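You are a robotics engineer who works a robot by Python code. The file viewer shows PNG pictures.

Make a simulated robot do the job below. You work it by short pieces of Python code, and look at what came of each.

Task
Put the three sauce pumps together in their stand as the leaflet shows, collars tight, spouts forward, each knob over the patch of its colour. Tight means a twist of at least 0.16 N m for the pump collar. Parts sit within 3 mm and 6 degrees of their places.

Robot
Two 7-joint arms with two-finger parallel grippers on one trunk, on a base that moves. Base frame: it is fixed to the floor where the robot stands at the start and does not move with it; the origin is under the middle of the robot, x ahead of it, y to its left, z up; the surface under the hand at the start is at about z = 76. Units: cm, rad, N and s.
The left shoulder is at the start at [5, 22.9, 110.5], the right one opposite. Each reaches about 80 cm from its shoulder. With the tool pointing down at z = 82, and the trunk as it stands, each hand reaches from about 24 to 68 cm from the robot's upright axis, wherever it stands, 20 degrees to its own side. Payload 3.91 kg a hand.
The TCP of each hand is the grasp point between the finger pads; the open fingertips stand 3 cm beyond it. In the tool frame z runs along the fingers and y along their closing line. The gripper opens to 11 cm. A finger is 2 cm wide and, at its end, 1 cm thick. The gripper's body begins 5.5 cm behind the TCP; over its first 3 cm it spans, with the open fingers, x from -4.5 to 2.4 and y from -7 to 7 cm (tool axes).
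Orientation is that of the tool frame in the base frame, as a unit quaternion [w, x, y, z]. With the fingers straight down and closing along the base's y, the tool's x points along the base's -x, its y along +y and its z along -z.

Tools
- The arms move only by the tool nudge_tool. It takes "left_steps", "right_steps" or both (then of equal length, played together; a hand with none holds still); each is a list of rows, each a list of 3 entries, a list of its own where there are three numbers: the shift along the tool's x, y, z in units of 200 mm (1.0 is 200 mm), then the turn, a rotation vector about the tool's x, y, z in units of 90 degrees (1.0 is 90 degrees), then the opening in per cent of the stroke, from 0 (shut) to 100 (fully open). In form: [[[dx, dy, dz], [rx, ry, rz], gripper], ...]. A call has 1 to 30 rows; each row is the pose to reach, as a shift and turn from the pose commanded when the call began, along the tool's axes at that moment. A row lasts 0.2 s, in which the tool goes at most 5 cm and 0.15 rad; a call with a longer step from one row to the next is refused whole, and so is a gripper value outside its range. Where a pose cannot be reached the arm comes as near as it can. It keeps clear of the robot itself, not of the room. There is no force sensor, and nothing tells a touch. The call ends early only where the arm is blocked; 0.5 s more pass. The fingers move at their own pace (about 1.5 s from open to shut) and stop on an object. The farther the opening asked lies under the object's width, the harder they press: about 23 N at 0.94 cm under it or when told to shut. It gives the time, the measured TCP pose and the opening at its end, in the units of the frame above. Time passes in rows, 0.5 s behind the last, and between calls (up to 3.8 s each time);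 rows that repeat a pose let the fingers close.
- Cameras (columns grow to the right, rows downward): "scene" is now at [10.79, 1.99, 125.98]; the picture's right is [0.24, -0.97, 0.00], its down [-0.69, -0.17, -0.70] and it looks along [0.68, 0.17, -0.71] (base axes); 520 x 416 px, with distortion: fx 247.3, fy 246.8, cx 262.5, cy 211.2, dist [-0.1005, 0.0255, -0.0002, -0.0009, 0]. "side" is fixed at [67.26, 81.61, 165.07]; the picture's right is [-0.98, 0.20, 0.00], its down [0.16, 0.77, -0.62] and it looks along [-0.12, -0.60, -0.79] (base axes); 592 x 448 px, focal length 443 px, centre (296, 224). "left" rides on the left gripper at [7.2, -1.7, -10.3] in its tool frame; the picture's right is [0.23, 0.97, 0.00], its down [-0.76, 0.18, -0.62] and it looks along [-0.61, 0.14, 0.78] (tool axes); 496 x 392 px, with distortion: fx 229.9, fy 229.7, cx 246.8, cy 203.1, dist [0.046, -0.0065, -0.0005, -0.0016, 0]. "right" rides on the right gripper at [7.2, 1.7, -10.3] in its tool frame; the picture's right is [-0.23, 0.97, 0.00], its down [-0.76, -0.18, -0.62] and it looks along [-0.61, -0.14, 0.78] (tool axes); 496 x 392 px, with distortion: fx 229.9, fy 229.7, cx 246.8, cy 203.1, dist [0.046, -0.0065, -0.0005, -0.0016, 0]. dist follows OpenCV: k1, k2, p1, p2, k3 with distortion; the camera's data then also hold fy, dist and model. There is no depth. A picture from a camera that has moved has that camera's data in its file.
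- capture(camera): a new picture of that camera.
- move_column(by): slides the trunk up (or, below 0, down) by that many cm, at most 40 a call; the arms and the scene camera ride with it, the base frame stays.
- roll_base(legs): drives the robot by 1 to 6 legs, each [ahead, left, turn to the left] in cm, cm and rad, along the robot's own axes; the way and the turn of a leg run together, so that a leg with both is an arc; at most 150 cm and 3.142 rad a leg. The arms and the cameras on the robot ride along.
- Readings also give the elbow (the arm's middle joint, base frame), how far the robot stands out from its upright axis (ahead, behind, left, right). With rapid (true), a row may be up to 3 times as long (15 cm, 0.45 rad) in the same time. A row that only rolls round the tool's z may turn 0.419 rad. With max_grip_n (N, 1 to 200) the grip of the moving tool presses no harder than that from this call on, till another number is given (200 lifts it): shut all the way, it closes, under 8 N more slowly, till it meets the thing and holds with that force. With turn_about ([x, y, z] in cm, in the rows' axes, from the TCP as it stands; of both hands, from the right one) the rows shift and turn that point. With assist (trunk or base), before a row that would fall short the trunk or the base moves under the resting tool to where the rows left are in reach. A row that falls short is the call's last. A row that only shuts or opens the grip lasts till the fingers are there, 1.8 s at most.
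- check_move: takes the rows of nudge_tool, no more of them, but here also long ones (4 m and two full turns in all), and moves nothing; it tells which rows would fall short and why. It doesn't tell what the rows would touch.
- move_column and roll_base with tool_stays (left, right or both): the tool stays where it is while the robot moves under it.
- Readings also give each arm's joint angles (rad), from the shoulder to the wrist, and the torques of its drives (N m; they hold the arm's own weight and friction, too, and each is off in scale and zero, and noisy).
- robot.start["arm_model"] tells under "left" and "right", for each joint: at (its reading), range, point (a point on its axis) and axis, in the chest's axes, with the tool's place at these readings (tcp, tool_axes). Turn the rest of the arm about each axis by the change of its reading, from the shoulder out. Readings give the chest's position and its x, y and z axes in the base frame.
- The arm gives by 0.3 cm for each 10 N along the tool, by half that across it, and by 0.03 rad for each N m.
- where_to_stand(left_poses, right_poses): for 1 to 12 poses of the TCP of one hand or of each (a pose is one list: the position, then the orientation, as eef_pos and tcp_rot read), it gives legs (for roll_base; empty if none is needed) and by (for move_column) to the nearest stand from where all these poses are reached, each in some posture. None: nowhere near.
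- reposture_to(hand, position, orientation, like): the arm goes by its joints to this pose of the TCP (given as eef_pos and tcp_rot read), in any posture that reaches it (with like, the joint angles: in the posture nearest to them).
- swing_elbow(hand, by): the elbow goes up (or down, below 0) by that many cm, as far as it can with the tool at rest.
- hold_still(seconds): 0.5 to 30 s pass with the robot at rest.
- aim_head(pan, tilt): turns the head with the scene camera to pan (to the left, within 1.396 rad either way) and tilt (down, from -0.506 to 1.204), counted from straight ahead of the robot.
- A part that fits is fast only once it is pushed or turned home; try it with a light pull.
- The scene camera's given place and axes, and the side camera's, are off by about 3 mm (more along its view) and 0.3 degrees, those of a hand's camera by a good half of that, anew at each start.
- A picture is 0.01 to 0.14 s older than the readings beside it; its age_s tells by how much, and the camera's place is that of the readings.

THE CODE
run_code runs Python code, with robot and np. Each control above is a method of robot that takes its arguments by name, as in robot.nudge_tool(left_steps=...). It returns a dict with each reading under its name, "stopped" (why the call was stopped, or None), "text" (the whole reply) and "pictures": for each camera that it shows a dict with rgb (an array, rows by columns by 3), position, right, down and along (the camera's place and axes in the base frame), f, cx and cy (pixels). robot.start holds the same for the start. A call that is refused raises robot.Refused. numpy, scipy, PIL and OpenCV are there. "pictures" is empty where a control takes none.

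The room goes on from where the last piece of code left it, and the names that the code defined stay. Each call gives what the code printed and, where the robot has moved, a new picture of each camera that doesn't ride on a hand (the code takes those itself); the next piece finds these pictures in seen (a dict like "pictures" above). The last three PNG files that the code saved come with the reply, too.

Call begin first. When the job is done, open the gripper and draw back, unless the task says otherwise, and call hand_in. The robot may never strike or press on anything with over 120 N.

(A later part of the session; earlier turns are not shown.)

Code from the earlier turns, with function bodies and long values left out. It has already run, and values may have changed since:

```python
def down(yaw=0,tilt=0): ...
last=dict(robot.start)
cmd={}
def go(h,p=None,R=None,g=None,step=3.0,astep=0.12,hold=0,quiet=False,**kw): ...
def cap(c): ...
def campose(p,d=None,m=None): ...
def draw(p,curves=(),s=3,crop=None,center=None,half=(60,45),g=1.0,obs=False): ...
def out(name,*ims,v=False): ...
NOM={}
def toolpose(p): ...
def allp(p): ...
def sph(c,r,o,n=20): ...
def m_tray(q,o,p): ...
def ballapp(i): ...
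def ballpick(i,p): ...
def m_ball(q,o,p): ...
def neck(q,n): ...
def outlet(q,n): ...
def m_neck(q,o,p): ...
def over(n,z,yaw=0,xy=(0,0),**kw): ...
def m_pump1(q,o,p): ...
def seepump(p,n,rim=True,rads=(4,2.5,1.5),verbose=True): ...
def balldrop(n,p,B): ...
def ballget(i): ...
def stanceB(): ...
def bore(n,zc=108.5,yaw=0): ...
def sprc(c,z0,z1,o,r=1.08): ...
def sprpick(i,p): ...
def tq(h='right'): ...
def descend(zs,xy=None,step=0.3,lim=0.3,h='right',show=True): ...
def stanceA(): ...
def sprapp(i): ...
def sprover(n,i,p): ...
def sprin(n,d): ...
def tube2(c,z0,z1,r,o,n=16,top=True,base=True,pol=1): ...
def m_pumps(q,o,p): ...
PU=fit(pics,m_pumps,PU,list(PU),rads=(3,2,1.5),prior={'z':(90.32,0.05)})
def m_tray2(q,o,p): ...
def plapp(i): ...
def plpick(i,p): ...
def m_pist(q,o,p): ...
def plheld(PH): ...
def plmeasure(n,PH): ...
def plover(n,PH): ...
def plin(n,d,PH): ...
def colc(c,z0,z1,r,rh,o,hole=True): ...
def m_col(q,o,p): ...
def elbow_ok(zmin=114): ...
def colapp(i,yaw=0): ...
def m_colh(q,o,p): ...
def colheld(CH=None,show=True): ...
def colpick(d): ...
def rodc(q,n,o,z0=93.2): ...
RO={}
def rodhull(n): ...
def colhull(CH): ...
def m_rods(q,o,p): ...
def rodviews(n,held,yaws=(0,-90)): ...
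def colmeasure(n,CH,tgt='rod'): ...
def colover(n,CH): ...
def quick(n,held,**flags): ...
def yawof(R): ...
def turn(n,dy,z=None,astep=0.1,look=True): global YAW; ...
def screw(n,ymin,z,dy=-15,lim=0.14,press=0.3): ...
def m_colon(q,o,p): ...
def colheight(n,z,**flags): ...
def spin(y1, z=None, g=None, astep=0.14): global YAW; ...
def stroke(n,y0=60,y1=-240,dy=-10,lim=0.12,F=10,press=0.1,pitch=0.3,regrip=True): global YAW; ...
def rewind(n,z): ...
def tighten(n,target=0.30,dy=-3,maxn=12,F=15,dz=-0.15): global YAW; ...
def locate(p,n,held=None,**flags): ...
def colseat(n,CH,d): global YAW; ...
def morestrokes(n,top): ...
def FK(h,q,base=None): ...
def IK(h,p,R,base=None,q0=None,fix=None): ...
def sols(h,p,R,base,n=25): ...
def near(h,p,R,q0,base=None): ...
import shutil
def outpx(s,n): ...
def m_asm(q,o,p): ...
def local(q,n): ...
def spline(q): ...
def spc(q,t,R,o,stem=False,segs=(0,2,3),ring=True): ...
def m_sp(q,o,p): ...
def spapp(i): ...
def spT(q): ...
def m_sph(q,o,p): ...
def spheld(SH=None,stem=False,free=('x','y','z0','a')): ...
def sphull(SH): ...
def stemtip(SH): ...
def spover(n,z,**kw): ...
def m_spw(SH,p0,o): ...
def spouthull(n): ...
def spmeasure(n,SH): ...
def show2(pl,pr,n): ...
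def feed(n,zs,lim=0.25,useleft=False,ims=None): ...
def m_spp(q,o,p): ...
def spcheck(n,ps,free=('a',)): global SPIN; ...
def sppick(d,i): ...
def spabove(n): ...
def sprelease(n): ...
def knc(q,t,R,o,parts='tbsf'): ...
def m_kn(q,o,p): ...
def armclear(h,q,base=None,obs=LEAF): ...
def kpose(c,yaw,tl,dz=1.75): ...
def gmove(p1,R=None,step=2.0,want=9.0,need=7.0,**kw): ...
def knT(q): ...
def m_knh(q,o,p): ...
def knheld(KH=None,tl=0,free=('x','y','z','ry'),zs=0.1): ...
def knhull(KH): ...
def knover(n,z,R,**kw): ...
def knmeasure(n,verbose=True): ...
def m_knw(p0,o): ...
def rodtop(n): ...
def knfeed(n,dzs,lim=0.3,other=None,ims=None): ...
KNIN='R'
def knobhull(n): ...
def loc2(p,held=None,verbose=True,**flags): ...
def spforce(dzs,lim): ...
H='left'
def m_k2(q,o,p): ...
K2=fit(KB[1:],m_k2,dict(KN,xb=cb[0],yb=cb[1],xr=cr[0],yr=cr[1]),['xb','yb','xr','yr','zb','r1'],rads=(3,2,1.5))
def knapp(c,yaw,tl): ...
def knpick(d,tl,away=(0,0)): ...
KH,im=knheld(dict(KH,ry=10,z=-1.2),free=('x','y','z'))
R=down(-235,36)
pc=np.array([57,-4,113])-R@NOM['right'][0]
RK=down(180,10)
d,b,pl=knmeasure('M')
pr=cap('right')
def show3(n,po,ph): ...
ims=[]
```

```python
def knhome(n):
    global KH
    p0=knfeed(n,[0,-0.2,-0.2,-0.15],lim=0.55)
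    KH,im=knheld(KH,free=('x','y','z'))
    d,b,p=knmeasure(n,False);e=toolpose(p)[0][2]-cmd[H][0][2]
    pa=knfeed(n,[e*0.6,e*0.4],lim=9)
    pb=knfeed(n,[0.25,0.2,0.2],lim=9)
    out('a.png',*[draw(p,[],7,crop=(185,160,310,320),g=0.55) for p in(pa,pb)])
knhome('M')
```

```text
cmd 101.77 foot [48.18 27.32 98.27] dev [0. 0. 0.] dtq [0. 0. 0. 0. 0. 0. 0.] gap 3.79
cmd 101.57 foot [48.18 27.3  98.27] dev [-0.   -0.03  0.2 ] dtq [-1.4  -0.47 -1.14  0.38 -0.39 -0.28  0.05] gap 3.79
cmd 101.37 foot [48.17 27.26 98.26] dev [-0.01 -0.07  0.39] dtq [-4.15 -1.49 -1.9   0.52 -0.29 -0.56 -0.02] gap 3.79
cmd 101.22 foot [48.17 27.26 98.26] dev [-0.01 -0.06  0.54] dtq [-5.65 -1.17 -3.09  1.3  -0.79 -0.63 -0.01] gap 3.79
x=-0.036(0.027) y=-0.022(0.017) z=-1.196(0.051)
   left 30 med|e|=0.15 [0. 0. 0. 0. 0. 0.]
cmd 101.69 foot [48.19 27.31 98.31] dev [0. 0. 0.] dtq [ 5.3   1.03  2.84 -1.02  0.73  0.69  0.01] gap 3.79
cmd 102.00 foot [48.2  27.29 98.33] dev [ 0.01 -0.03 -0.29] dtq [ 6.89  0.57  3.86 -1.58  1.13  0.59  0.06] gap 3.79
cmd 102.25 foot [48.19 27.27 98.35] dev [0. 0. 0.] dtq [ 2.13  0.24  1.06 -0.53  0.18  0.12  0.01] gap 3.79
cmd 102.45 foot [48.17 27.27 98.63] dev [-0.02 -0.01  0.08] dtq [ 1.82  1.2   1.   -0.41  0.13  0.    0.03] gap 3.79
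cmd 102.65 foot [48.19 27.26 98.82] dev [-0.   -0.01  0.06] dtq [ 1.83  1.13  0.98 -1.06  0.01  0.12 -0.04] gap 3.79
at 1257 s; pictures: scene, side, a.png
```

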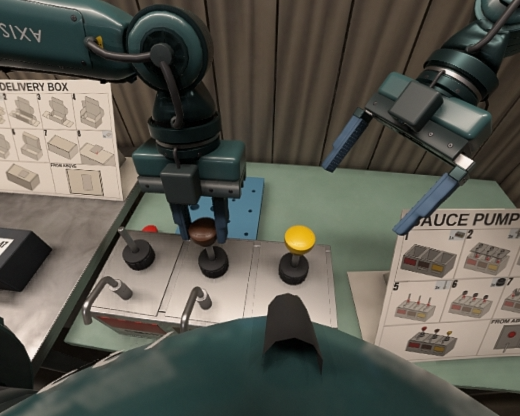

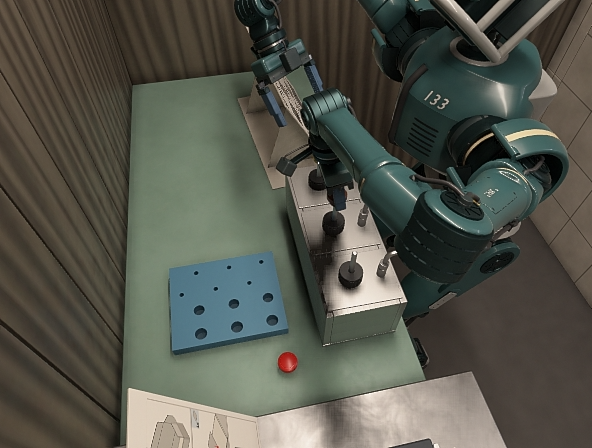

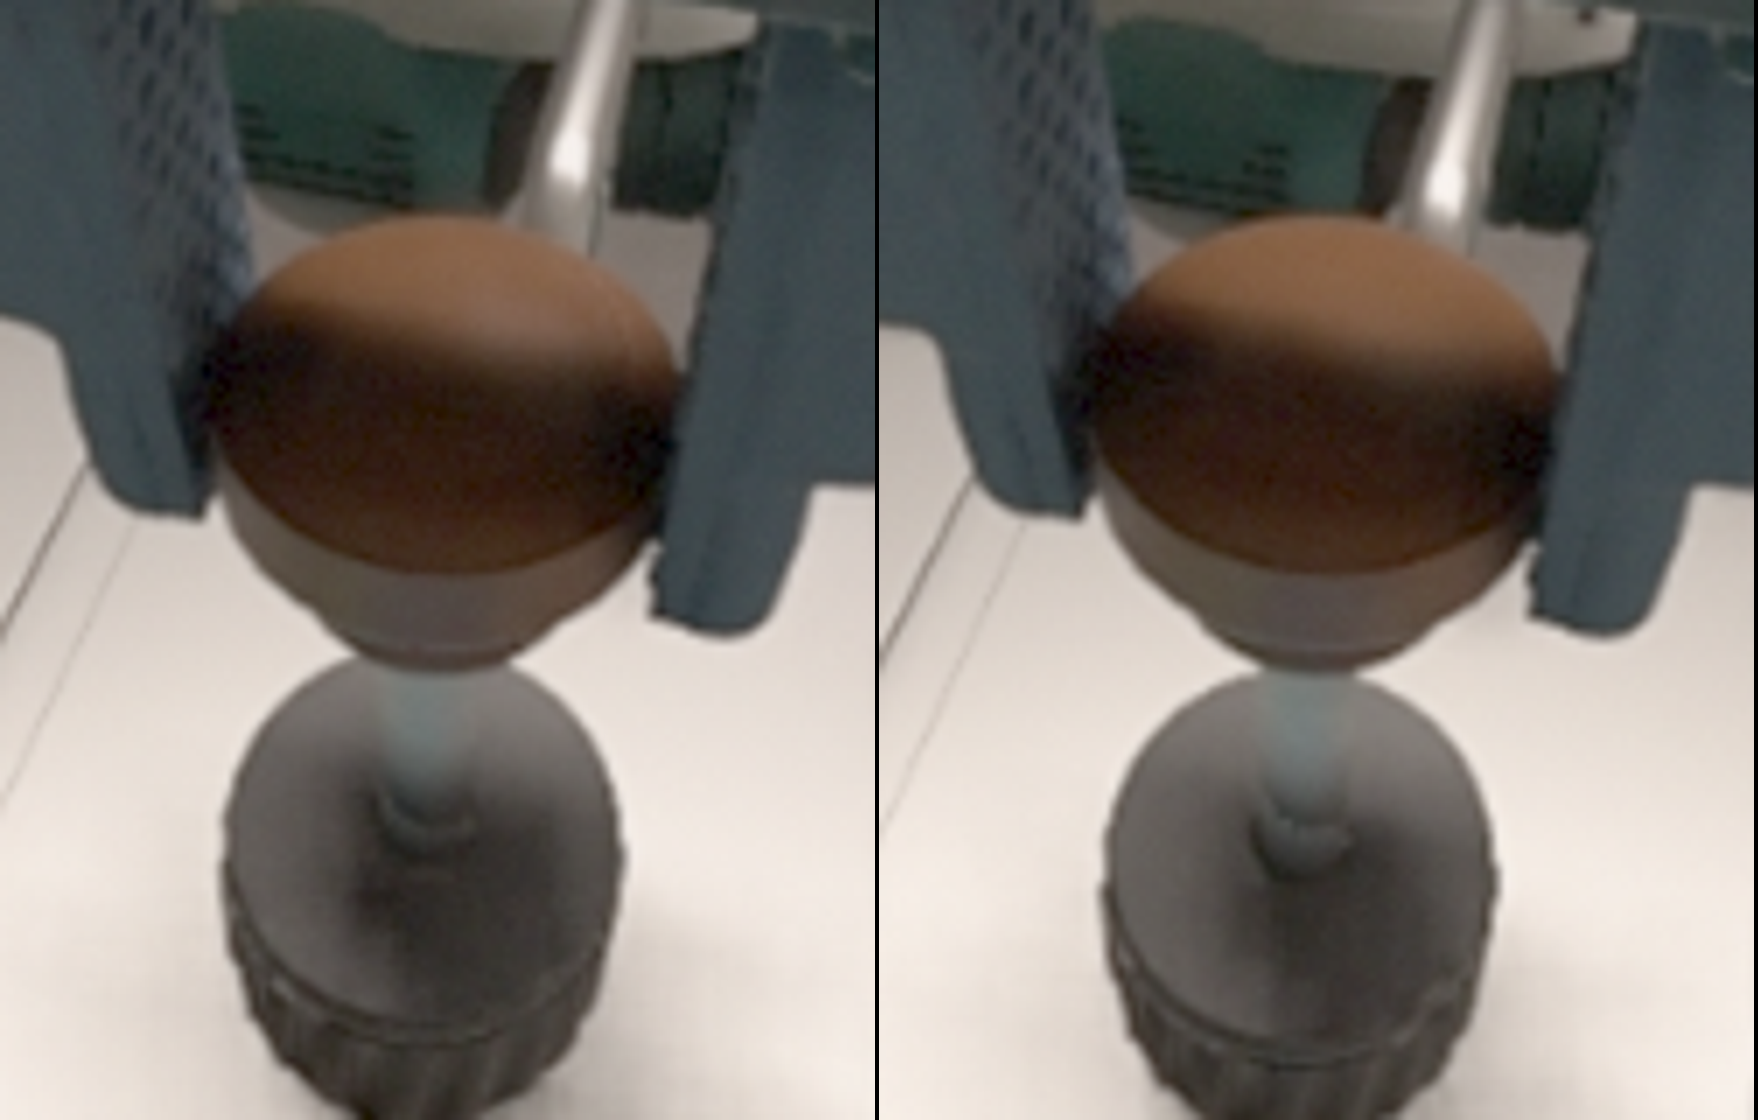

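```python
def knrelease(n):
    global KNIN
    p=knfeed(n,[0,-0.25,-0.2,-0.15,-0.1,-0.1],lim=0.17)
    go(H,g=58,quiet=True);go(H,hold=2,quiet=True)
    go(H,cmd[H][0]+[0.6,0,7.5],step=1.2,hold=1);KNIN+=n
    return cap(H)
pM=knrelease('M');out('b.png',draw(pM,[],3,g=0.7))
go('left',[63,46,106],down(180,0),quiet=True)
d,RK=knapp([K2['xr'],K2['yr']],180,5)
```

```text
cmd 102.65 foot [48.18 27.27 98.82] dev [0. 0. 0.] dtq [0. 0. 0. 0. 0. 0. 0.] gap 3.79
cmd 102.40 foot [48.18 27.28 98.63] dev [-0.01  0.01  0.07] dtq [-1.38 -1.   -0.35  0.66  0.06 -0.18  0.02] gap 3.79
cmd 102.20 foot [48.19 27.27 98.41] dev [0.01 0.   0.04] dtq [-1.25 -1.   -0.22  0.22 -0.03 -0.04  0.  ] gap 3.79
cmd 102.05 foot [48.2  27.32 98.31] dev [0.02 0.06 0.09] dtq [-1.83 -0.15 -0.75  0.48 -0.16  0.24 -0.02] gap 3.79
cmd 101.95 foot [48.21 27.31 98.31] dev [0.04 0.06 0.19] dtq [-2.77 -1.12 -1.49  0.76 -0.53 -0.03  0.02] gap 3.79
resistance
left t=1262.7 pos=[ 48.85  27.41 109.33] err=[-0.101  0.182 -0.115] roterr(deg)=[-0.124  0.098 -0.104] gap=6.41 q=[ 2.224  0.62  -1.745  2.032 -0.834  1.574  1.349] elbow [44.16, 56.44, 128.01]
left t=1268.7 pos=[62.42 49.27 85.13] err=[-0.105  0.064 -0.063] roterr(deg)=[-0.124  0.044 -0.224] gap=6.03 q=[ 1.728  1.002 -2.065  1.705 -1.473  1.271  0.649] elbow [40.97, 64.82, 114.49]
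x=62.385(0.014) y=49.184(0.015)
   left 37 med|e|=0.35 [0. 0. 0. 0. 0. 0.]
[ 0.085  0.103 -5.452]
at 1269 s; pictures: scene, side, b.png, a.png
```

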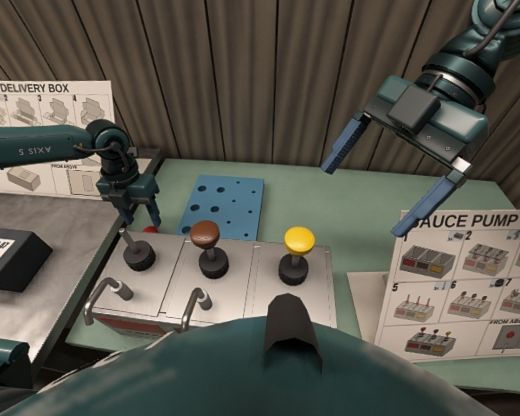

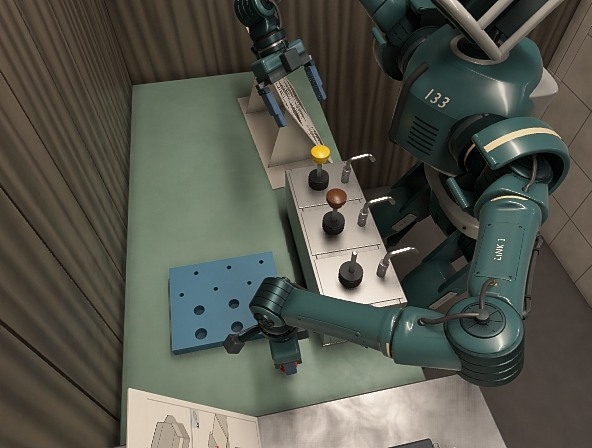

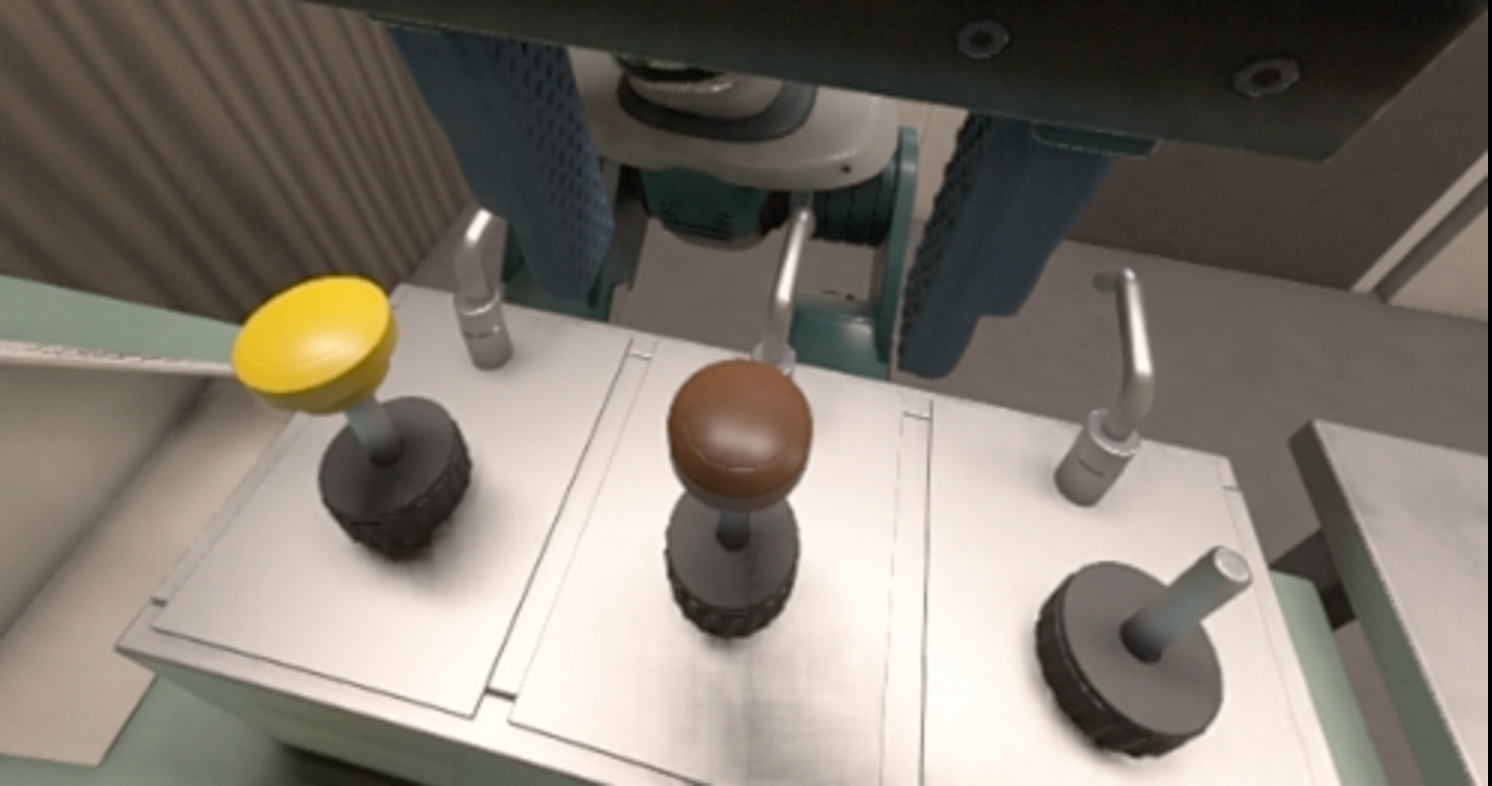

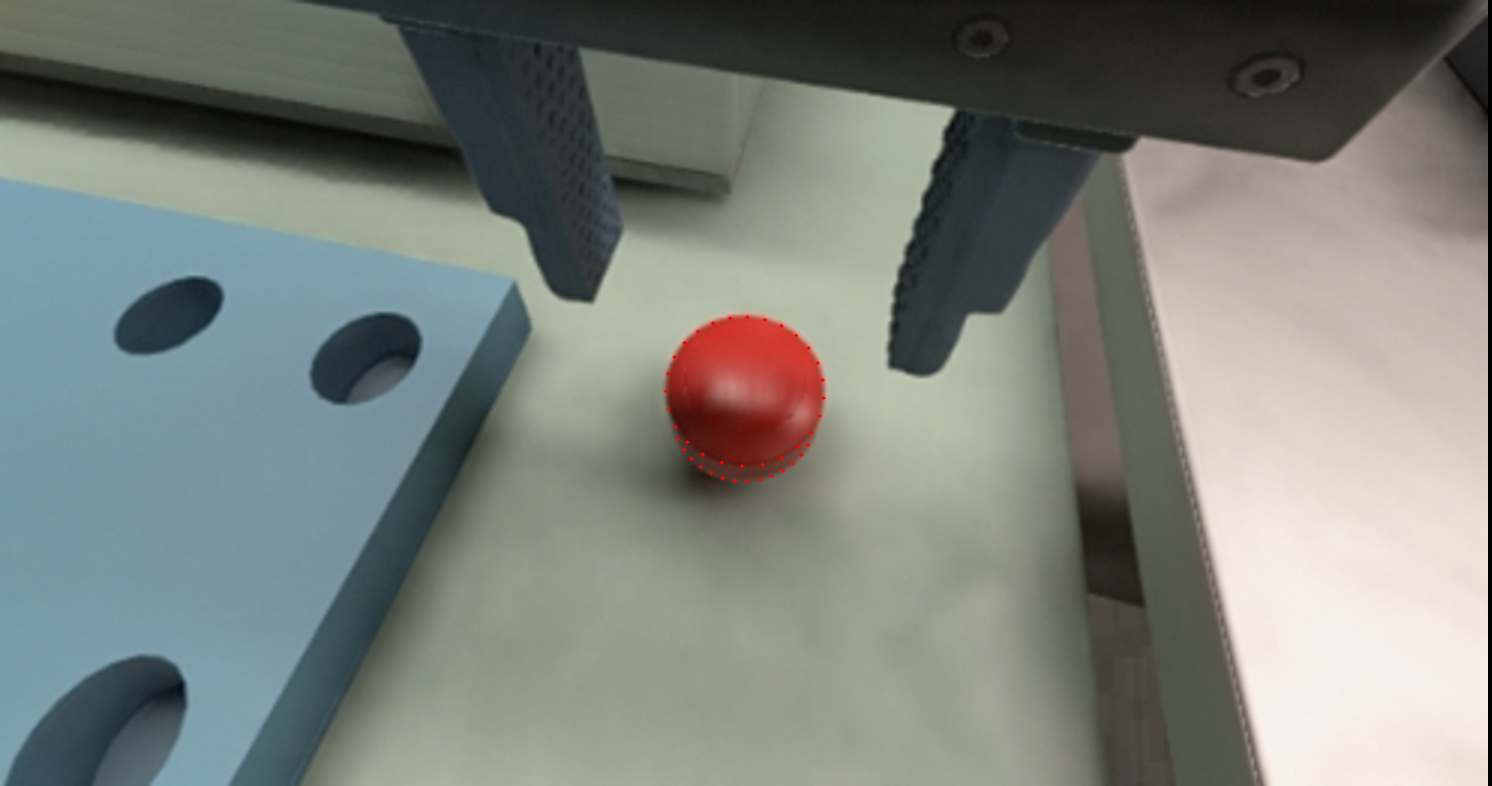

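```python
KH=knpick(d,5,(0.5,0))
KH,im=knheld(dict(KH,ry=5,z=-1.2),free=('x','y','z'))
go('left',[62,46,108],quiet=True)
knover('L',104.5,RK,quiet=True);knover('L',101,RK,step=1,hold=1)
d,b,pl=knmeasure('L');assert np.abs(d).max()<0.5
go('left',cmd['left'][0]+[*d,99.8-b[2]],step=0.5,hold=1)
d,b,pl=knmeasure('L')
pr=cap('right');loc2(pr);shutil.copy('a.png','c.png');show3('L',pr,pl)
```

```text
left t=1270.8 pos=[62.48 49.25 79.67] err=[-0.13  -0.059 -0.121] roterr(deg)=[-0.124  0.044 -0.224] gap=6.03 q=[ 1.607  0.958 -2.08   1.637 -1.52   1.159  0.644] elbow [42.04, 64.36, 112.39]
x=-0.063(0.029) y=-0.084(0.017) z=-1.140(0.058) ry=4.720(0.800)
   left 29 med|e|=0.08 [0. 0. 0. 0. 0. 0.]
left t=1272.7 pos=[62.48 49.25 79.68] err=[-0.13  -0.059 -0.111] roterr(deg)=[-0.124  0.044 -0.224] gap=3.83 q=[ 1.607  0.958 -2.08   1.637 -1.52   1.159  0.644] elbow [42.04, 64.36, 112.39]
left t=1276.2 pos=[63.07 49.34 92.69] err=[-0.04   0.031 -0.101] roterr(deg)=[-0.239  0.044 -0.219] gap=3.83 q=[ 1.854  1.028 -1.99   1.719 -1.396  1.447  0.635] elbow [39.9, 65.72, 116.9]
x=-0.033(0.030) y=-0.028(0.015) z=-1.161(0.056) ry=5.129(0.584)
   left 36 med|e|=0.12 [0. 0. 0. 0. 0. 0.]
x=-0.024(0.023) y=-0.025(0.015) z=-1.179(0.043)
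   left 36 med|e|=0.10 [0. 0. 0. 0. 0. 0.]
left t=1280.7 pos=[ 47.9   40.14 104.66] err=[-0.103  0.055 -0.048] roterr(deg)=[-0.01   0.044 -0.229] gap=3.83 q=[ 2.204  1.108 -1.847  2.292 -1.089  1.648  1.154] elbow [35.83, 66.33, 121.28]
  located: n=127 med=0.23 d= [-0.032 -0.064 -0.071 -0.069  0.158  0.171] true-cmd [-0.109  0.094 -0.155] rot [-0.104  0.207 -0.029]
foot [ 47.801  40.197 100.846] d [ 0.122 -0.087]
left t=1281.8 pos=[ 48.    40.14 103.67] err=[-0.125  0.142  0.007] roterr(deg)=[-0.01   0.044 -0.229] gap=3.83 q=[ 2.18   1.107 -1.859  2.3   -1.119  1.627  1.155] elbow [35.9, 66.84, 121.1]
  located: n=117 med=0.25 d= [-0.145  0.023 -0.117  0.05   0.159  0.171] true-cmd [-0.095  0.092 -0.17 ] rot [-0.13   0.148 -0.018]
foot [47.942 40.106 99.785] d [-0.018  0.004]
  located: n=132 med=0.27 d= [ 0.054  0.054 -0.197  0.033  0.114  0.035] true-cmd [ 0.041  0.022 -0.342] rot [-0.372  0.224 -0.047]
at 1282 s; pictures: scene, side, c.png, a.png, b.png
```

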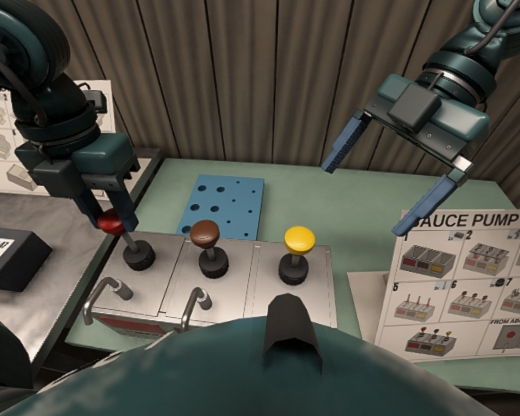

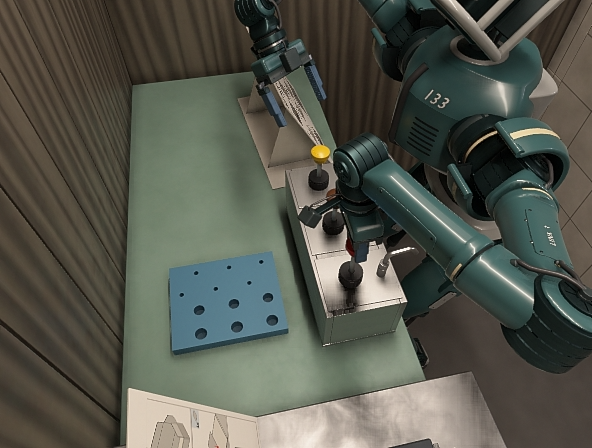

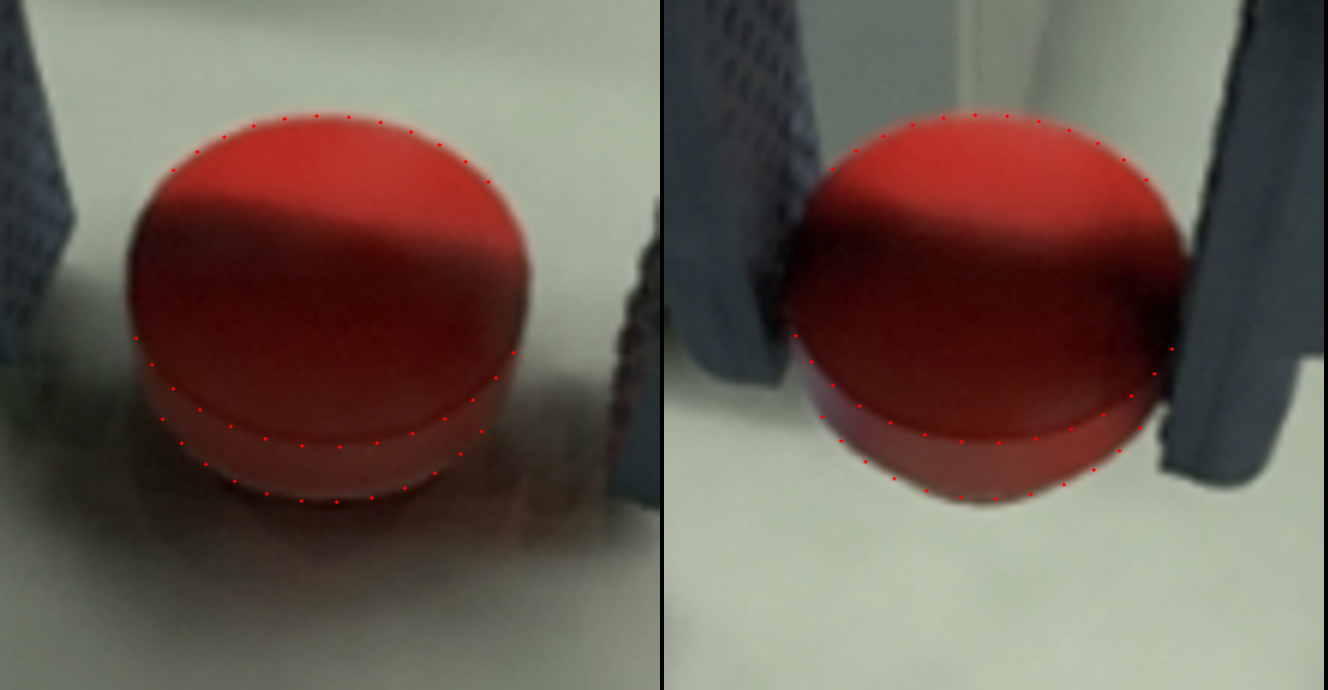

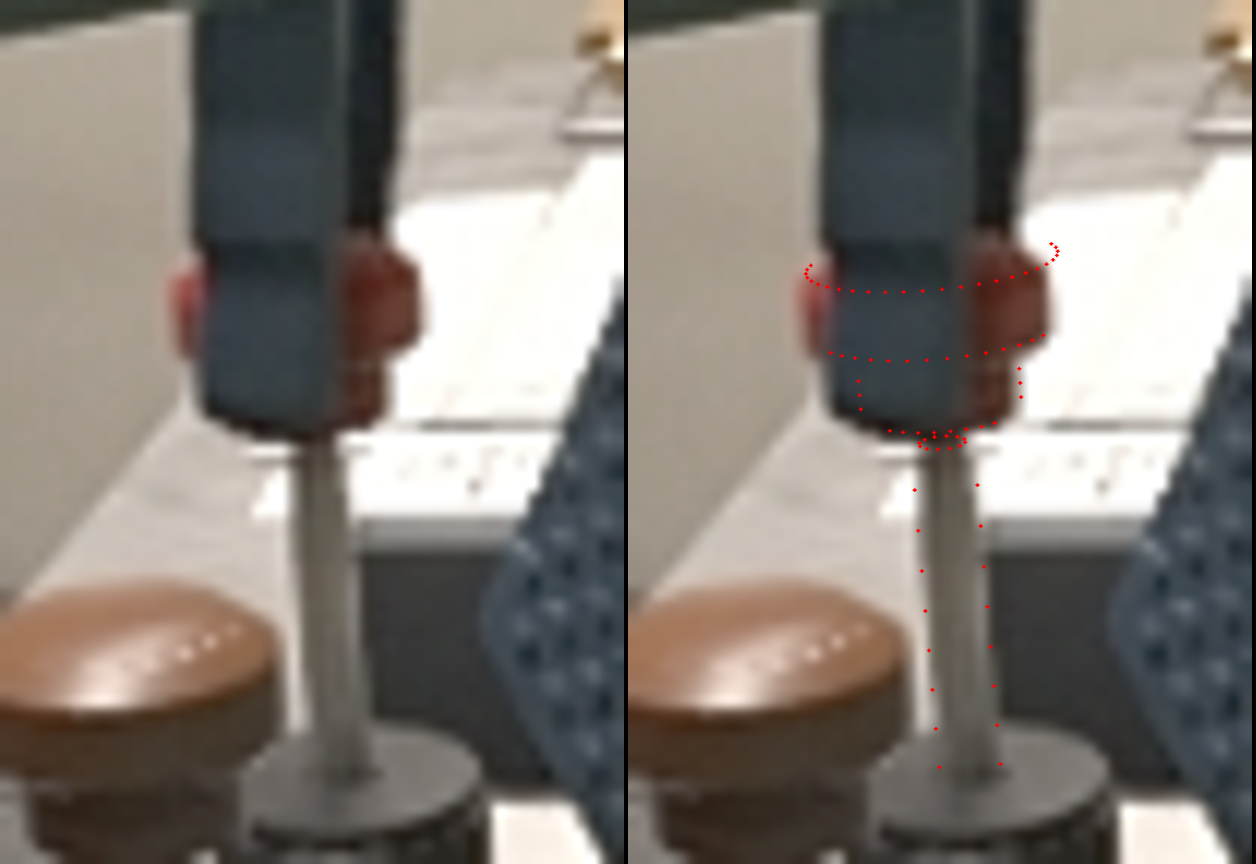

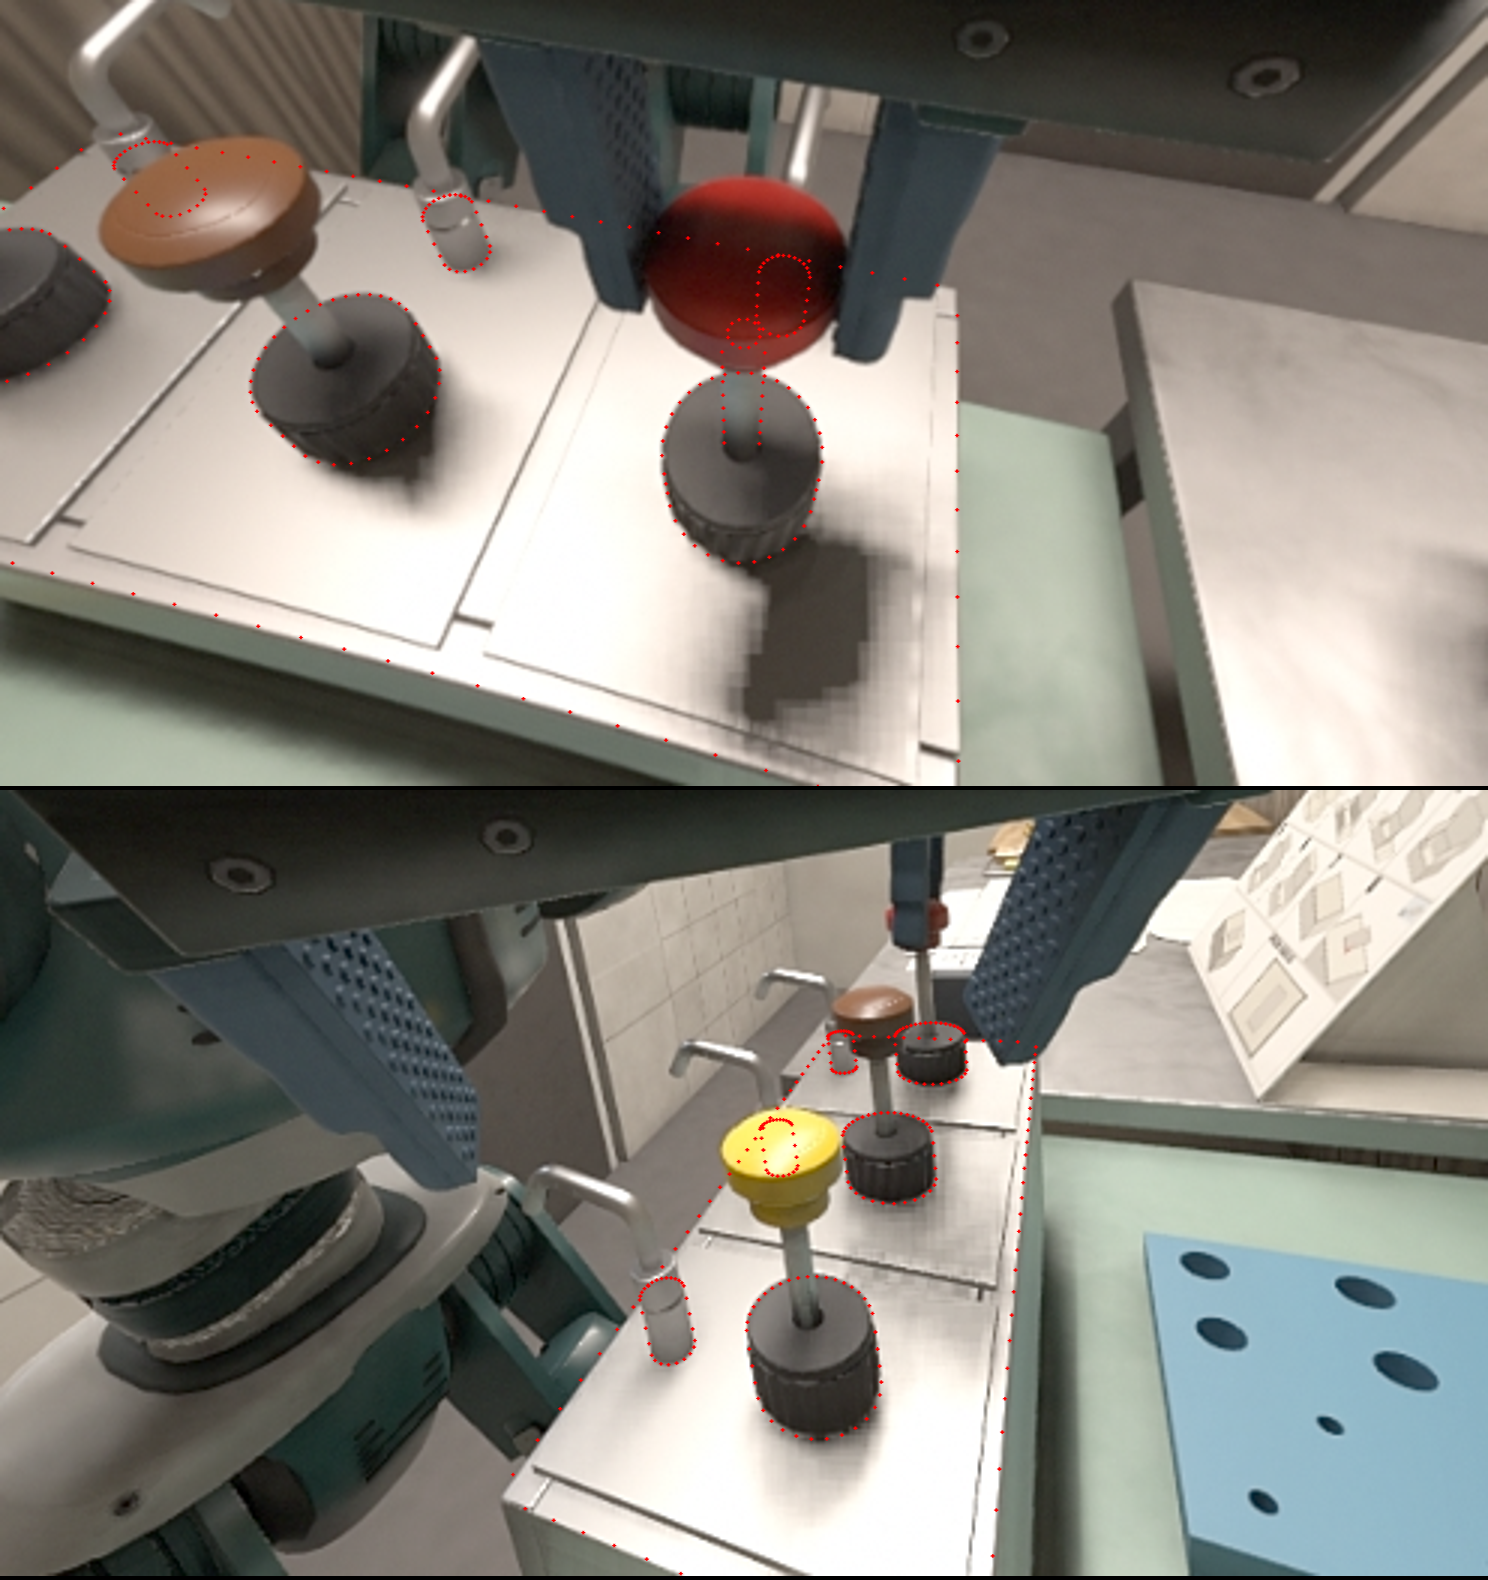

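```python
go('left',cmd['left'][0]+[0.06,0,0],hold=1,quiet=True)
ims=[]
p=knfeed('L',[0,-0.3,-0.3,-0.25,-0.25,-0.25,-0.15,-0.15,-0.15,-0.15,-0.1],lim=0.22,other='right',ims=ims)
out('a.png',*ims[-5:])
```

```text
cmd 103.66 foot [47.95 40.11 99.78] dev [0. 0. 0.] dtq [0. 0. 0. 0. 0. 0. 0.] gap 3.83
cmd 103.36 foot [48.   40.13 99.49] dev [0.05 0.02 0.01] dtq [-0.11  0.59 -0.18  0.21 -0.05 -0.15  0.03] gap 3.83
cmd 103.06 foot [48.01 40.06 99.22] dev [ 0.06 -0.05  0.03] dtq [-0.4  -0.2  -0.48  0.2  -0.12 -0.13  0.02] gap 3.83
cmd 102.81 foot [48.02 40.04 98.94] dev [ 0.07 -0.08  0.  ] dtq [-0.06  0.78 -0.06  0.4  -0.03 -0.17  0.02] gap 3.83
cmd 102.56 foot [48.02 40.05 98.7 ] dev [ 0.07 -0.06  0.02] dtq [-0.08  1.   -0.07  0.22 -0.03 -0.13  0.03] gap 3.83
cmd 102.31 foot [48.03 40.04 98.46] dev [ 0.08 -0.08  0.03] dtq [-0.21  0.76 -0.31  0.27 -0.05 -0.17 -0.03] gap 3.83
cmd 102.16 foot [48.03 40.05 98.33] dev [ 0.07 -0.06  0.04] dtq [ 0.02  0.95  0.03  0.23 -0.02 -0.1  -0.01] gap 3.83
cmd 102.01 foot [48.04 40.05 98.23] dev [ 0.09 -0.06  0.1 ] dtq [-0.67  0.72 -0.29  0.19 -0.1  -0.23 -0.02] gap 3.83
cmd 101.86 foot [48.05 40.06 98.24] dev [ 0.09 -0.06  0.25] dtq [-1.73 -0.03 -1.1   0.64  0.04 -0.3   0.  ] gap 3.83
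resistance
at 1287 s; pictures: scene, side, a.png
```

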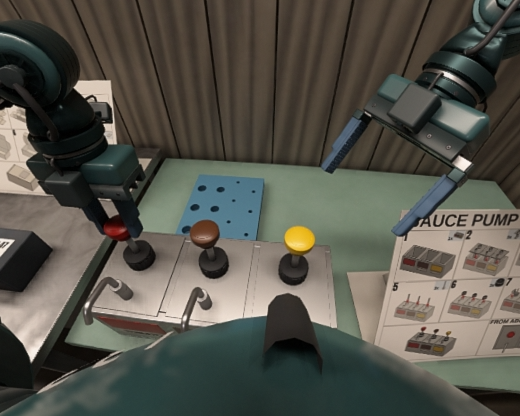

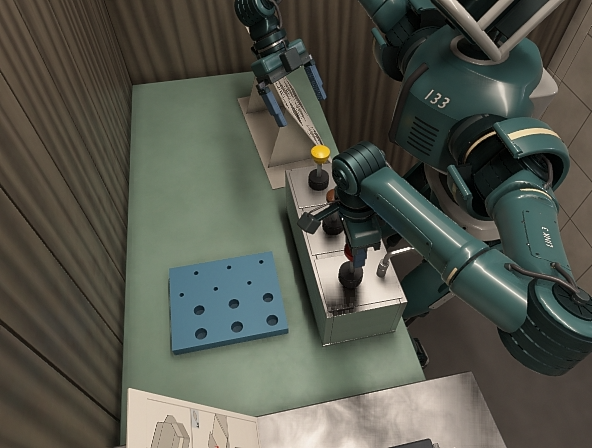

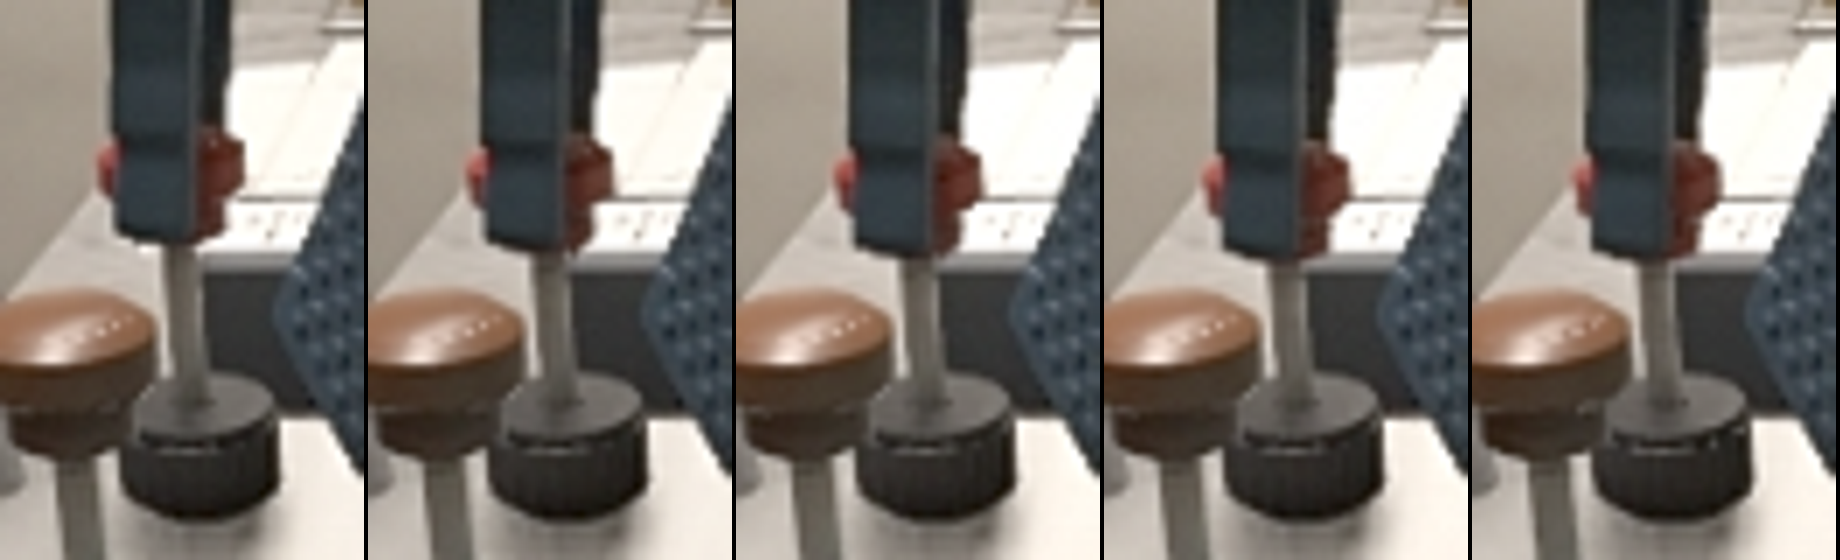

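```python
pa=knfeed('L',[0.22],lim=9)
pb=knfeed('L',[0.25,0.2,0.15],lim=9)
out('b.png',*[draw(p,[],7,crop=(185,160,310,320),g=0.55) for p in(pa,pb)])
p=knfeed('L',[0,-0.3,-0.25,-0.15,-0.15],lim=9)
knhome('L')
```

```text
cmd 102.08 foot [48.06 40.08 98.28] dev [0. 0. 0.] dtq [ 1.28  0.75  0.93 -0.17  0.04  0.02 -0.02] gap 3.83
cmd 102.33 foot [48.07 40.09 98.42] dev [0. 0. 0.] dtq [ 1.62 -0.08  0.35 -0.72  0.08  0.21  0.02] gap 3.83
cmd 102.53 foot [48.03 40.1  98.67] dev [-0.05  0.01  0.05] dtq [ 1.39 -0.1   0.38 -0.1   0.23  0.07 -0.05] gap 3.83
cmd 102.68 foot [48.04 40.11 98.72] dev [-0.04  0.02 -0.05] dtq [ 1.12  0.12  0.34 -0.54  0.27  0.31 -0.03] gap 3.83
cmd 102.68 foot [48.04 40.1  98.72] dev [0. 0. 0.] dtq [0. 0. 0. 0. 0. 0. 0.] gap 3.83
cmd 102.38 foot [48.07 40.07 98.53] dev [ 0.04 -0.05  0.11] dtq [-0.68 -1.07 -0.12  0.29 -0.03 -0.44  0.03] gap 3.83
cmd 102.13 foot [48.03 40.1  98.27] dev [-0.01 -0.01  0.1 ] dtq [-1.25  0.12 -0.34  0.42  0.05 -0.21 -0.03] gap 3.83
cmd 101.98 foot [48.04 40.08 98.26] dev [-0.01 -0.03  0.24] dtq [-1.51 -0.86 -0.89  0.55 -0.14 -0.59  0.07] gap 3.83
cmd 101.83 foot [48.05 40.1  98.27] dev [ 0.01 -0.01  0.4 ] dtq [-2.5  -0.4  -1.22  0.47 -0.24 -0.45  0.02] gap 3.83
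cmd 101.83 foot [48.05 40.1  98.27] dev [0. 0. 0.] dtq [0. 0. 0. 0. 0. 0. 0.] gap 3.83
cmd 101.63 foot [48.04 40.09 98.26] dev [-0.   -0.01  0.19] dtq [-3.14 -0.37 -1.47  0.75 -0.51 -0.34  0.03] gap 3.83
cmd 101.43 foot [48.05 40.08 98.25] dev [-0.   -0.02  0.38] dtq [-3.24 -0.52 -1.76  0.89 -0.39 -0.36  0.06] gap 3.83
cmd 101.28 foot [48.06 40.06 98.24] dev [ 0.01 -0.04  0.52] dtq [-4.4   0.11 -2.62  1.44 -0.44 -0.54 -0.01] gap 3.83
x=-0.046(0.025) y=-0.028(0.015) z=-1.126(0.045)
   left 35 med|e|=0.13 [0. 0. 0. 0. 0. 0.]
cmd 101.68 foot [48.09 40.07 98.3 ] dev [0. 0. 0.] dtq [ 2.74 -0.67  1.82 -0.87  0.29  0.34  0.01] gap 3.83
cmd 101.94 foot [48.09 40.08 98.3 ] dev [ 0.01  0.01 -0.26] dtq [ 5.4   0.13  3.19 -1.11  0.37  0.67  0.06] gap 3.83
cmd 102.19 foot [48.1  40.1  98.37] dev [0. 0. 0.] dtq [ 1.86 -0.18  0.72 -0.85  0.13  0.25 -0.06] gap 3.83
cmd 102.39 foot [48.08 40.1  98.57] dev [-0.02  0.01 -0.  ] dtq [ 1.76  0.07  0.69 -0.98  0.02  0.31 -0.03] gap 3.83
cmd 102.59 foot [48.13 40.06 98.78] dev [ 0.02 -0.05  0.01] dtq [ 1.89 -0.92  0.66 -0.91  0.17  0.09  0.01] gap 3.83
at 1296 s; pictures: scene, side, b.png, a.png
```

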